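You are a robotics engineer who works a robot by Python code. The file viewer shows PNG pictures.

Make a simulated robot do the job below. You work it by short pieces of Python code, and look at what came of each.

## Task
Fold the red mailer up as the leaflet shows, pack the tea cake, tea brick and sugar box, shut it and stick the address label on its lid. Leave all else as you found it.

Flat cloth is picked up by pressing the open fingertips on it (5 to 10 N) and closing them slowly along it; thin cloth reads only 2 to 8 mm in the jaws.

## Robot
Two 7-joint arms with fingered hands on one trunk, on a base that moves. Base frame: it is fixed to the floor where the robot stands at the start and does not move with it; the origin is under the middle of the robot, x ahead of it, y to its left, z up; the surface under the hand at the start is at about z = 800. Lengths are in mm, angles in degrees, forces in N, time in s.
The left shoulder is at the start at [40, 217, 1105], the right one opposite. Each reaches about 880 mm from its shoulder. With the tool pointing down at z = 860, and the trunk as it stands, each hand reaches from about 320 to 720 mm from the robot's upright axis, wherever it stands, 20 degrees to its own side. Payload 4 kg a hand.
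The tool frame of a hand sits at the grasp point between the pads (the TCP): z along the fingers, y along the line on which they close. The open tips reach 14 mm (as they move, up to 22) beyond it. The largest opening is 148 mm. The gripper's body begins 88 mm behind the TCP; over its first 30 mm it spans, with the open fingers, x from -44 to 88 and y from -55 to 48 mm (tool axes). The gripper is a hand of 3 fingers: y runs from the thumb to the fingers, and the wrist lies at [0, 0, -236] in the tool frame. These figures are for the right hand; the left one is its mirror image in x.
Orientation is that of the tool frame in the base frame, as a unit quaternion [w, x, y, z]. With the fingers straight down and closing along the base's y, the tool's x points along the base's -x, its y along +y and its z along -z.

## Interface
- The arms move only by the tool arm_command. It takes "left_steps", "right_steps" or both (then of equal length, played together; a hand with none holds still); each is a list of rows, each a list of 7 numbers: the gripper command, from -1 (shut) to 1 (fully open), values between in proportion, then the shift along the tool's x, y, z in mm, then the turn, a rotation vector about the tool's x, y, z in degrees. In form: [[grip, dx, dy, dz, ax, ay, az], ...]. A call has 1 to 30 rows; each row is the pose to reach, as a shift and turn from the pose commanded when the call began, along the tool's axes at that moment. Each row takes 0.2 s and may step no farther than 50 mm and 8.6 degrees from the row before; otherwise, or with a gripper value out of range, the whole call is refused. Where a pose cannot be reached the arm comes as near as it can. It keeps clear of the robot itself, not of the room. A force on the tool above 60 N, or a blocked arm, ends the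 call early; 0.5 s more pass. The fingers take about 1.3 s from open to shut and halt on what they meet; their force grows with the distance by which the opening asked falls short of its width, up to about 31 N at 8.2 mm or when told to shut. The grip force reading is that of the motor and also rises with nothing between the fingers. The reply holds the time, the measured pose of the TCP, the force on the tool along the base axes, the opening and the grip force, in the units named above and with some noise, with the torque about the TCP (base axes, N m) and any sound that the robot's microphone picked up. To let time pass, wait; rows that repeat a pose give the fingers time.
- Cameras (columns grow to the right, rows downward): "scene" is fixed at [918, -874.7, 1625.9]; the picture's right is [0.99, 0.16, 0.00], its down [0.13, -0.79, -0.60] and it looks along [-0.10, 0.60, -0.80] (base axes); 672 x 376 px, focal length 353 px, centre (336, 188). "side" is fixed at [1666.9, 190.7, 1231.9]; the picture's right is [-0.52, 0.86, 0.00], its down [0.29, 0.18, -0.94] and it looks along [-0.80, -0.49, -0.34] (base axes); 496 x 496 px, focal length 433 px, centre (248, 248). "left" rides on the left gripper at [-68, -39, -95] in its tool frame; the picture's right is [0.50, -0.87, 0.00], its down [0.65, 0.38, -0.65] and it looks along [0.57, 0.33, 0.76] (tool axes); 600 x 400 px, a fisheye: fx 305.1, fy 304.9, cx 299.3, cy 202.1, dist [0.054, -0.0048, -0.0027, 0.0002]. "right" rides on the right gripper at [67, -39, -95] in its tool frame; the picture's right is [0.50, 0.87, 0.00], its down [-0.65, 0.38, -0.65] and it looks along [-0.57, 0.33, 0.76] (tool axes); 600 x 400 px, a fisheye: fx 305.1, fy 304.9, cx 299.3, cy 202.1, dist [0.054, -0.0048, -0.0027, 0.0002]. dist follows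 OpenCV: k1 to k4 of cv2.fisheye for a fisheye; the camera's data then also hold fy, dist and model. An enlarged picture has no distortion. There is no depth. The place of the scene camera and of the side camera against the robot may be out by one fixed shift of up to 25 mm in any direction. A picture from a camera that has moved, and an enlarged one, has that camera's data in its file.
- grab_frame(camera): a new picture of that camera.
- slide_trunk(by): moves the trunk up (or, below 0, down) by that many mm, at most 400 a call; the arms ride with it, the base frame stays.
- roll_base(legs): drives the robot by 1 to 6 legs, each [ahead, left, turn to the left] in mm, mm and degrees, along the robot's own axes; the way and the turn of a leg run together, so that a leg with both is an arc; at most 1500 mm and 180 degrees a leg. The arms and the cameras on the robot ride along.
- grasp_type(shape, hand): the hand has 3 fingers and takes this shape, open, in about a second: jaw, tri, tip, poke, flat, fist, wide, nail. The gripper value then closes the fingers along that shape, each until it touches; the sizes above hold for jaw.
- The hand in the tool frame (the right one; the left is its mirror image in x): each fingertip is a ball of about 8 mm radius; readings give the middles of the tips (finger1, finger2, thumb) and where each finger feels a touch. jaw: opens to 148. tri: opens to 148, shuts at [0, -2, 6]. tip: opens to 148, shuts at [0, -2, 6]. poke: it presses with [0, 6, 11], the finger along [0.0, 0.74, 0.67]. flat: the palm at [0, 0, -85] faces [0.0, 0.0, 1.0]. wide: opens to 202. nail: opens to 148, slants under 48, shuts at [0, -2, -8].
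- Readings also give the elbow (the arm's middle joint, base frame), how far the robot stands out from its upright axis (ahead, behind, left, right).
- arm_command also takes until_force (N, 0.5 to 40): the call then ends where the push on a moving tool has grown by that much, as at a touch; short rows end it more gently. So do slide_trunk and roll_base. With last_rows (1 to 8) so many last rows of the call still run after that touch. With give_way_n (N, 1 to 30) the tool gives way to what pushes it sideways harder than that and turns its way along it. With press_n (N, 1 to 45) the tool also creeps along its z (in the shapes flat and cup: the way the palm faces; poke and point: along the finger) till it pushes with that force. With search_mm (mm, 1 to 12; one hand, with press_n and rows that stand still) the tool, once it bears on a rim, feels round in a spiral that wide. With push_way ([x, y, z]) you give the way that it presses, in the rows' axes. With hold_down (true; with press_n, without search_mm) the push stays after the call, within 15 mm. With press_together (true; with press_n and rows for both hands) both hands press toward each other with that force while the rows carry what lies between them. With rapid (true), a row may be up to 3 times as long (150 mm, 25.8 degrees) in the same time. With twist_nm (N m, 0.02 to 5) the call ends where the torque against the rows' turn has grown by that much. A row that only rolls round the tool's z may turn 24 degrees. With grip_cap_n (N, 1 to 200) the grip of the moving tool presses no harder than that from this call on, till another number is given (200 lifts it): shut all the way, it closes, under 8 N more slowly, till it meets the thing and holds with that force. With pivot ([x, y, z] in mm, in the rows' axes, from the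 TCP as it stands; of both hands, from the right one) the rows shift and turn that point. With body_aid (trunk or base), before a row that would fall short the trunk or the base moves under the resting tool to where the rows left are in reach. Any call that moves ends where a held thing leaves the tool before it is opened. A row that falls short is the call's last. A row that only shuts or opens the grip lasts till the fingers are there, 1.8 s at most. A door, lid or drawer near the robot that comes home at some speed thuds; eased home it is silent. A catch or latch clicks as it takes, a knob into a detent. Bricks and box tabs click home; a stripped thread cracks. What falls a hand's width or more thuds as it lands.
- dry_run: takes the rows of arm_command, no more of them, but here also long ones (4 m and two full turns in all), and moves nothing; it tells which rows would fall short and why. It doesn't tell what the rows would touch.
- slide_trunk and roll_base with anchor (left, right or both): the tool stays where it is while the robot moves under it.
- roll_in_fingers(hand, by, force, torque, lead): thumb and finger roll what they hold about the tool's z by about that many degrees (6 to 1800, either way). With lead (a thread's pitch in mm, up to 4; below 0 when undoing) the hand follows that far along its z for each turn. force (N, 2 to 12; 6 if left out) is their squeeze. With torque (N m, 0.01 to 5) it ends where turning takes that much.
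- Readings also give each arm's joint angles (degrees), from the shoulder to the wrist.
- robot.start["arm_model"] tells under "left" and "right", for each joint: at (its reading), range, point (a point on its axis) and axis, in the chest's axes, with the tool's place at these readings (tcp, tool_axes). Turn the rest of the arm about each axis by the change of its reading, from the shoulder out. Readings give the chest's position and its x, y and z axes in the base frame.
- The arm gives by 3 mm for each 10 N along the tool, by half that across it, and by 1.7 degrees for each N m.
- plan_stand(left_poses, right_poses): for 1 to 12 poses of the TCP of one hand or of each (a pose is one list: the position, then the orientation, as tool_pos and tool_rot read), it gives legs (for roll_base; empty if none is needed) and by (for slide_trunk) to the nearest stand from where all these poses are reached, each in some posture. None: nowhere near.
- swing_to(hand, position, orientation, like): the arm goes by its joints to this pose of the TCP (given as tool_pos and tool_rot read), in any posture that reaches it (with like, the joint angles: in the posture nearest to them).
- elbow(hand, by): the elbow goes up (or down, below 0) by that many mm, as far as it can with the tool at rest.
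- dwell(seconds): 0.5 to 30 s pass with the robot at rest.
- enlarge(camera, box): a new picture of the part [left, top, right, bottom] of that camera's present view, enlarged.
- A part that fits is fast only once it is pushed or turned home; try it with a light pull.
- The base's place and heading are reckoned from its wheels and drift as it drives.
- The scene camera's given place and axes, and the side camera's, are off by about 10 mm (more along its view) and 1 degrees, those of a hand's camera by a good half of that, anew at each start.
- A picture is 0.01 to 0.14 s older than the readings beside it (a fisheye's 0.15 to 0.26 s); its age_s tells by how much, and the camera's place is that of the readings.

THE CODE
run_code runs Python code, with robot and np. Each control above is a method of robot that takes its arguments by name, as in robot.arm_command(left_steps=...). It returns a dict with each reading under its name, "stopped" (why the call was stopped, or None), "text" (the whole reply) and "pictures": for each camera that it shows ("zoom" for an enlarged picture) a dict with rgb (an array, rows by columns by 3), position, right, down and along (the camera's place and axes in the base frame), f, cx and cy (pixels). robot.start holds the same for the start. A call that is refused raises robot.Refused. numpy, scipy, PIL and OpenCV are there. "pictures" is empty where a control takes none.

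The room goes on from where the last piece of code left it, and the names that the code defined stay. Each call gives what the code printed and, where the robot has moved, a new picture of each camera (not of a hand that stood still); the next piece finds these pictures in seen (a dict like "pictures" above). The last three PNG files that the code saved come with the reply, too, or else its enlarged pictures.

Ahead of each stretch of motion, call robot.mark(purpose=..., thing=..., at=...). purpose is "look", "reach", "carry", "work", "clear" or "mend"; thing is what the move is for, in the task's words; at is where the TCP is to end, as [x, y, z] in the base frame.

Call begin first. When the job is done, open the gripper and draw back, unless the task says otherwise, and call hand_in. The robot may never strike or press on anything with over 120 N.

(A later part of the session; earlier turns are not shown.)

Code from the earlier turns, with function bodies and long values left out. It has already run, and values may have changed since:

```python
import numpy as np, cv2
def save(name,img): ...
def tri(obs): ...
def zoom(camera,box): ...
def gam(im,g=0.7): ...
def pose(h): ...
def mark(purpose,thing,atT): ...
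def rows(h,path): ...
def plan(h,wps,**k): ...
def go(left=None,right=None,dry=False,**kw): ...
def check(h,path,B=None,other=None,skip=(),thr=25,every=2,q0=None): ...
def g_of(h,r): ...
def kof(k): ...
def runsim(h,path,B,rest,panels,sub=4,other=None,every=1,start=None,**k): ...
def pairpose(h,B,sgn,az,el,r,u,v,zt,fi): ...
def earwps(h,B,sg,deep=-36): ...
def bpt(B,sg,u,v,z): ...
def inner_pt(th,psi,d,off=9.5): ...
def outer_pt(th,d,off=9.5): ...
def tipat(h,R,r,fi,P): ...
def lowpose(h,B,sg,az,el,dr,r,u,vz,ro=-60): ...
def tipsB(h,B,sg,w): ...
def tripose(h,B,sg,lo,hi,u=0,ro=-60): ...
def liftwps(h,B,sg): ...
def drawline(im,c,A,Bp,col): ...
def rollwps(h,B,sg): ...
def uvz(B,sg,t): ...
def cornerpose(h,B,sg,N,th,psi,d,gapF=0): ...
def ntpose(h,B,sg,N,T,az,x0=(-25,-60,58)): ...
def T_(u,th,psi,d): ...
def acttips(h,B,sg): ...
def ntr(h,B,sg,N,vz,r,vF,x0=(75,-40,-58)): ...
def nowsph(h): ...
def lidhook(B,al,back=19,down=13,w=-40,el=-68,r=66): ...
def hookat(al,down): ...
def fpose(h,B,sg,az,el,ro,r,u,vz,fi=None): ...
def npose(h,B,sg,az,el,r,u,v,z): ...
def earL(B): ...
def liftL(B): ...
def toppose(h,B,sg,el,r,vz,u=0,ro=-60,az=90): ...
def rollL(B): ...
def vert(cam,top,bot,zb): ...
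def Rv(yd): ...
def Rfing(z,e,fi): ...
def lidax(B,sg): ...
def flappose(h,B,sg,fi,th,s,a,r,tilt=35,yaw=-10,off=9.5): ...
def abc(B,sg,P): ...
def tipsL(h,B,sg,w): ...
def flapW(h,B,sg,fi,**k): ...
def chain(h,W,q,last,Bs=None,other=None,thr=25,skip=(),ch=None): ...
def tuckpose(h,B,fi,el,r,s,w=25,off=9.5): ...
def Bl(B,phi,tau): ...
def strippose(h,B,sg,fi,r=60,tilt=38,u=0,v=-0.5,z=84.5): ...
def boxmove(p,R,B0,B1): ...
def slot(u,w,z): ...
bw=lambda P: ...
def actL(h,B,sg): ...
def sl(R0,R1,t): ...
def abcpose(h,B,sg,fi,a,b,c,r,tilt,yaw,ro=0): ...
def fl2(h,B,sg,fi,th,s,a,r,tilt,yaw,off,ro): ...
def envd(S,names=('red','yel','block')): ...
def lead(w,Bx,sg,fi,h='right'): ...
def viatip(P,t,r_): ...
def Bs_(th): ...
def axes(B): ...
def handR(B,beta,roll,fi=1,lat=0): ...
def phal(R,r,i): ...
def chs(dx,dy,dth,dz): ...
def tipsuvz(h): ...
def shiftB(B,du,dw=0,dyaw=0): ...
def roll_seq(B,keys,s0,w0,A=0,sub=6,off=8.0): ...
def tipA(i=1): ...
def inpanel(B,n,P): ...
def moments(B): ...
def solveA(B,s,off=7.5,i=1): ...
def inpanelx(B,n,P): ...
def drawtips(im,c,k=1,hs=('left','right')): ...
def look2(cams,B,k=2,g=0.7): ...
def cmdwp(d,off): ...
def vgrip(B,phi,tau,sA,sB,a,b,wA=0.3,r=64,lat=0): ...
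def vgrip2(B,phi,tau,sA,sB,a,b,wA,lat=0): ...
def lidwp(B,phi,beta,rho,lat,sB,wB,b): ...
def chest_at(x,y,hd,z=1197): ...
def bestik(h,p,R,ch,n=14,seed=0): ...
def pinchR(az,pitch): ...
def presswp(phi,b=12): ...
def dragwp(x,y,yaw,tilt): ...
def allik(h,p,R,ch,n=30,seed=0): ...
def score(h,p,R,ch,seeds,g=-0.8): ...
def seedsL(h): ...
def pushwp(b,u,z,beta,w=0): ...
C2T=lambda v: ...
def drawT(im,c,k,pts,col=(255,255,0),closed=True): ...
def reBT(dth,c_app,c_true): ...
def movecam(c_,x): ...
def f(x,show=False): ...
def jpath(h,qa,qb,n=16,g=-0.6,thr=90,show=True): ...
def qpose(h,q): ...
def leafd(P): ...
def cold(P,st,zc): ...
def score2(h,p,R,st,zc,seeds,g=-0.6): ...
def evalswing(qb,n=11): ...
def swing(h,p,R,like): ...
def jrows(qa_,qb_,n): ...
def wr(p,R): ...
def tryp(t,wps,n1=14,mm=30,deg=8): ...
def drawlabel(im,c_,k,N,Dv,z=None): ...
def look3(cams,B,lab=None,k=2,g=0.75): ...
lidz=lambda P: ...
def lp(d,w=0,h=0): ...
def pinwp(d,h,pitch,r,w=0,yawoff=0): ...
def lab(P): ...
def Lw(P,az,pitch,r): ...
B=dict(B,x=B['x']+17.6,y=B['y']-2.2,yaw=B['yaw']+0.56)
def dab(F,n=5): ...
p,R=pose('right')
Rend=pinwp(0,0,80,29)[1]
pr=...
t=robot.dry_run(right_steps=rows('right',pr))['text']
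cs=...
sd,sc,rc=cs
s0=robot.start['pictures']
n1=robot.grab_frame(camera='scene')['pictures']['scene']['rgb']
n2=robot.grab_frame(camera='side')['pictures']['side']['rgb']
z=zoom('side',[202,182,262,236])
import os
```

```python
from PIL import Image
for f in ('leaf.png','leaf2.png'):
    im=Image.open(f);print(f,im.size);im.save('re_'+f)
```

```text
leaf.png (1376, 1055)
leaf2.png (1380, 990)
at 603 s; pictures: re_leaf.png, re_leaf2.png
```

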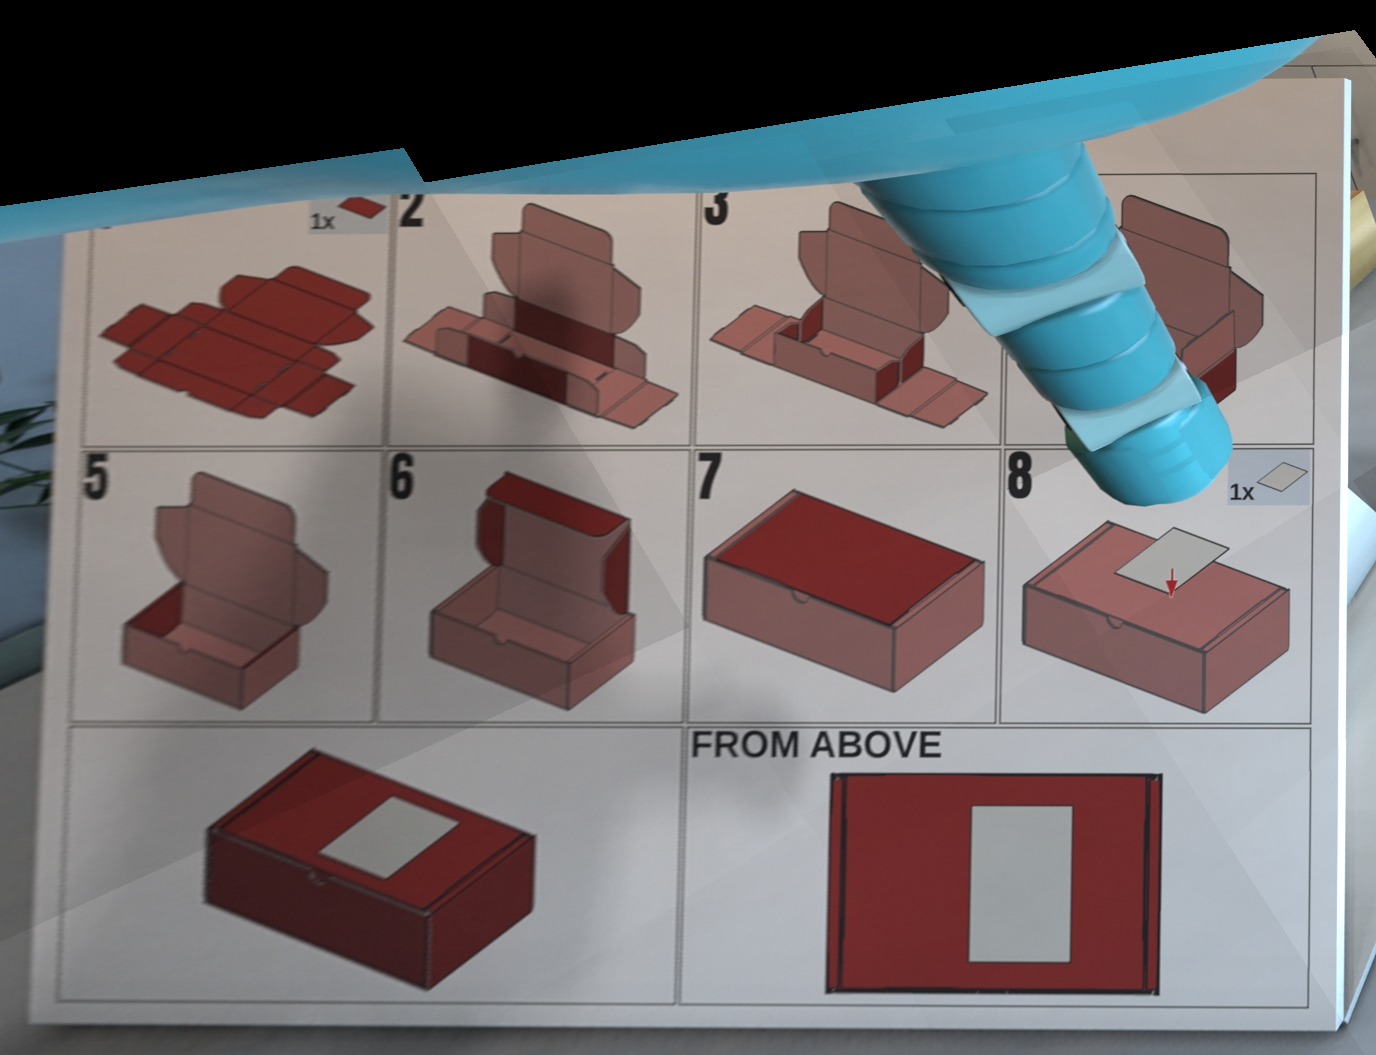

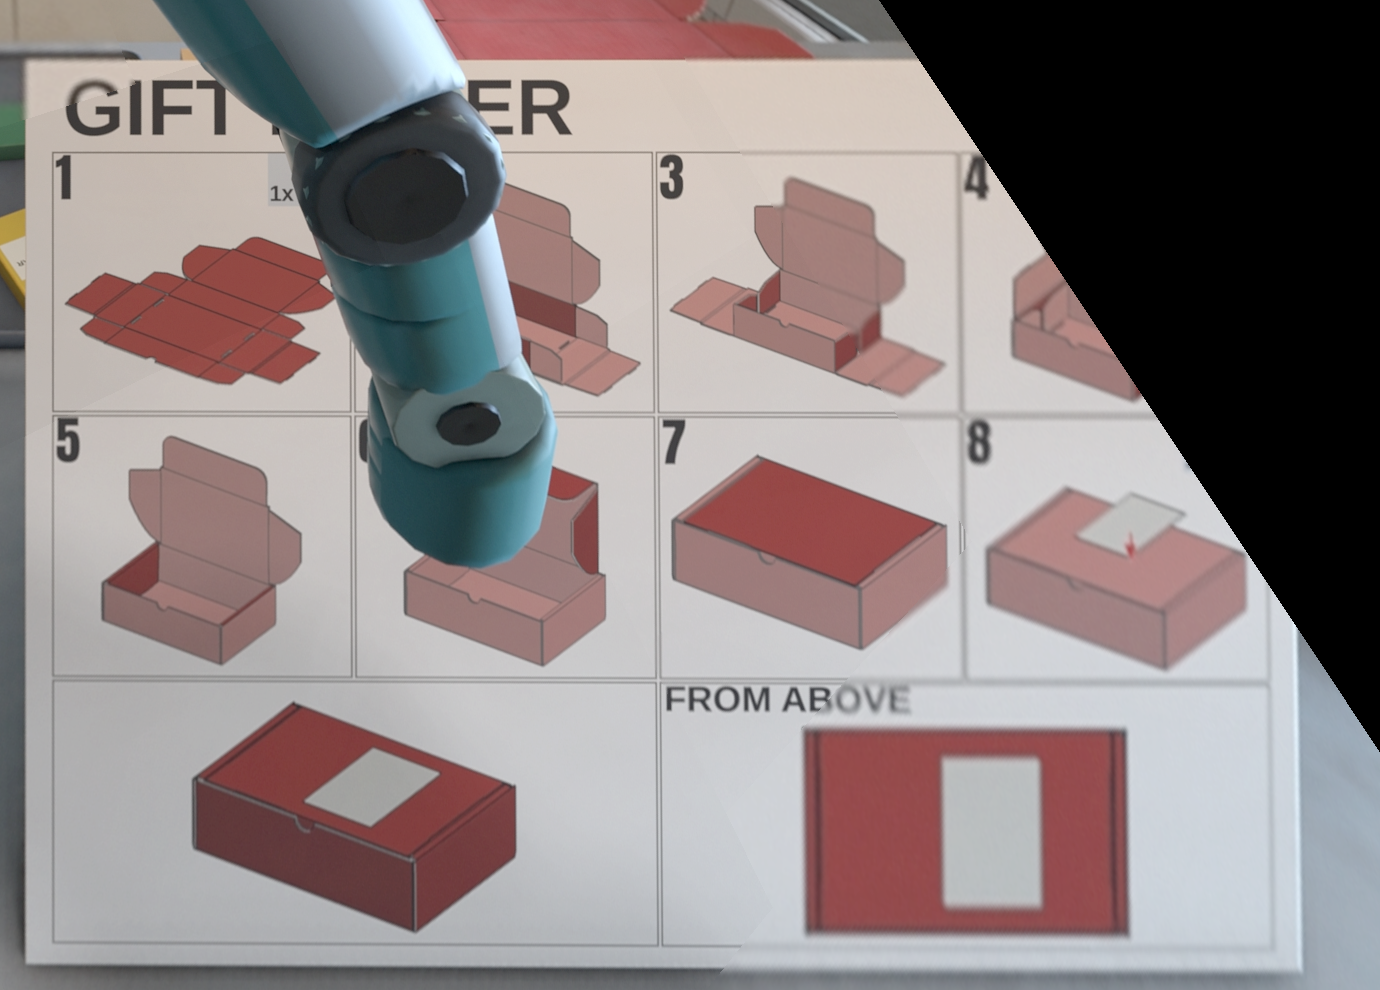

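Request:
hand_in()

```text
Handed in.
```

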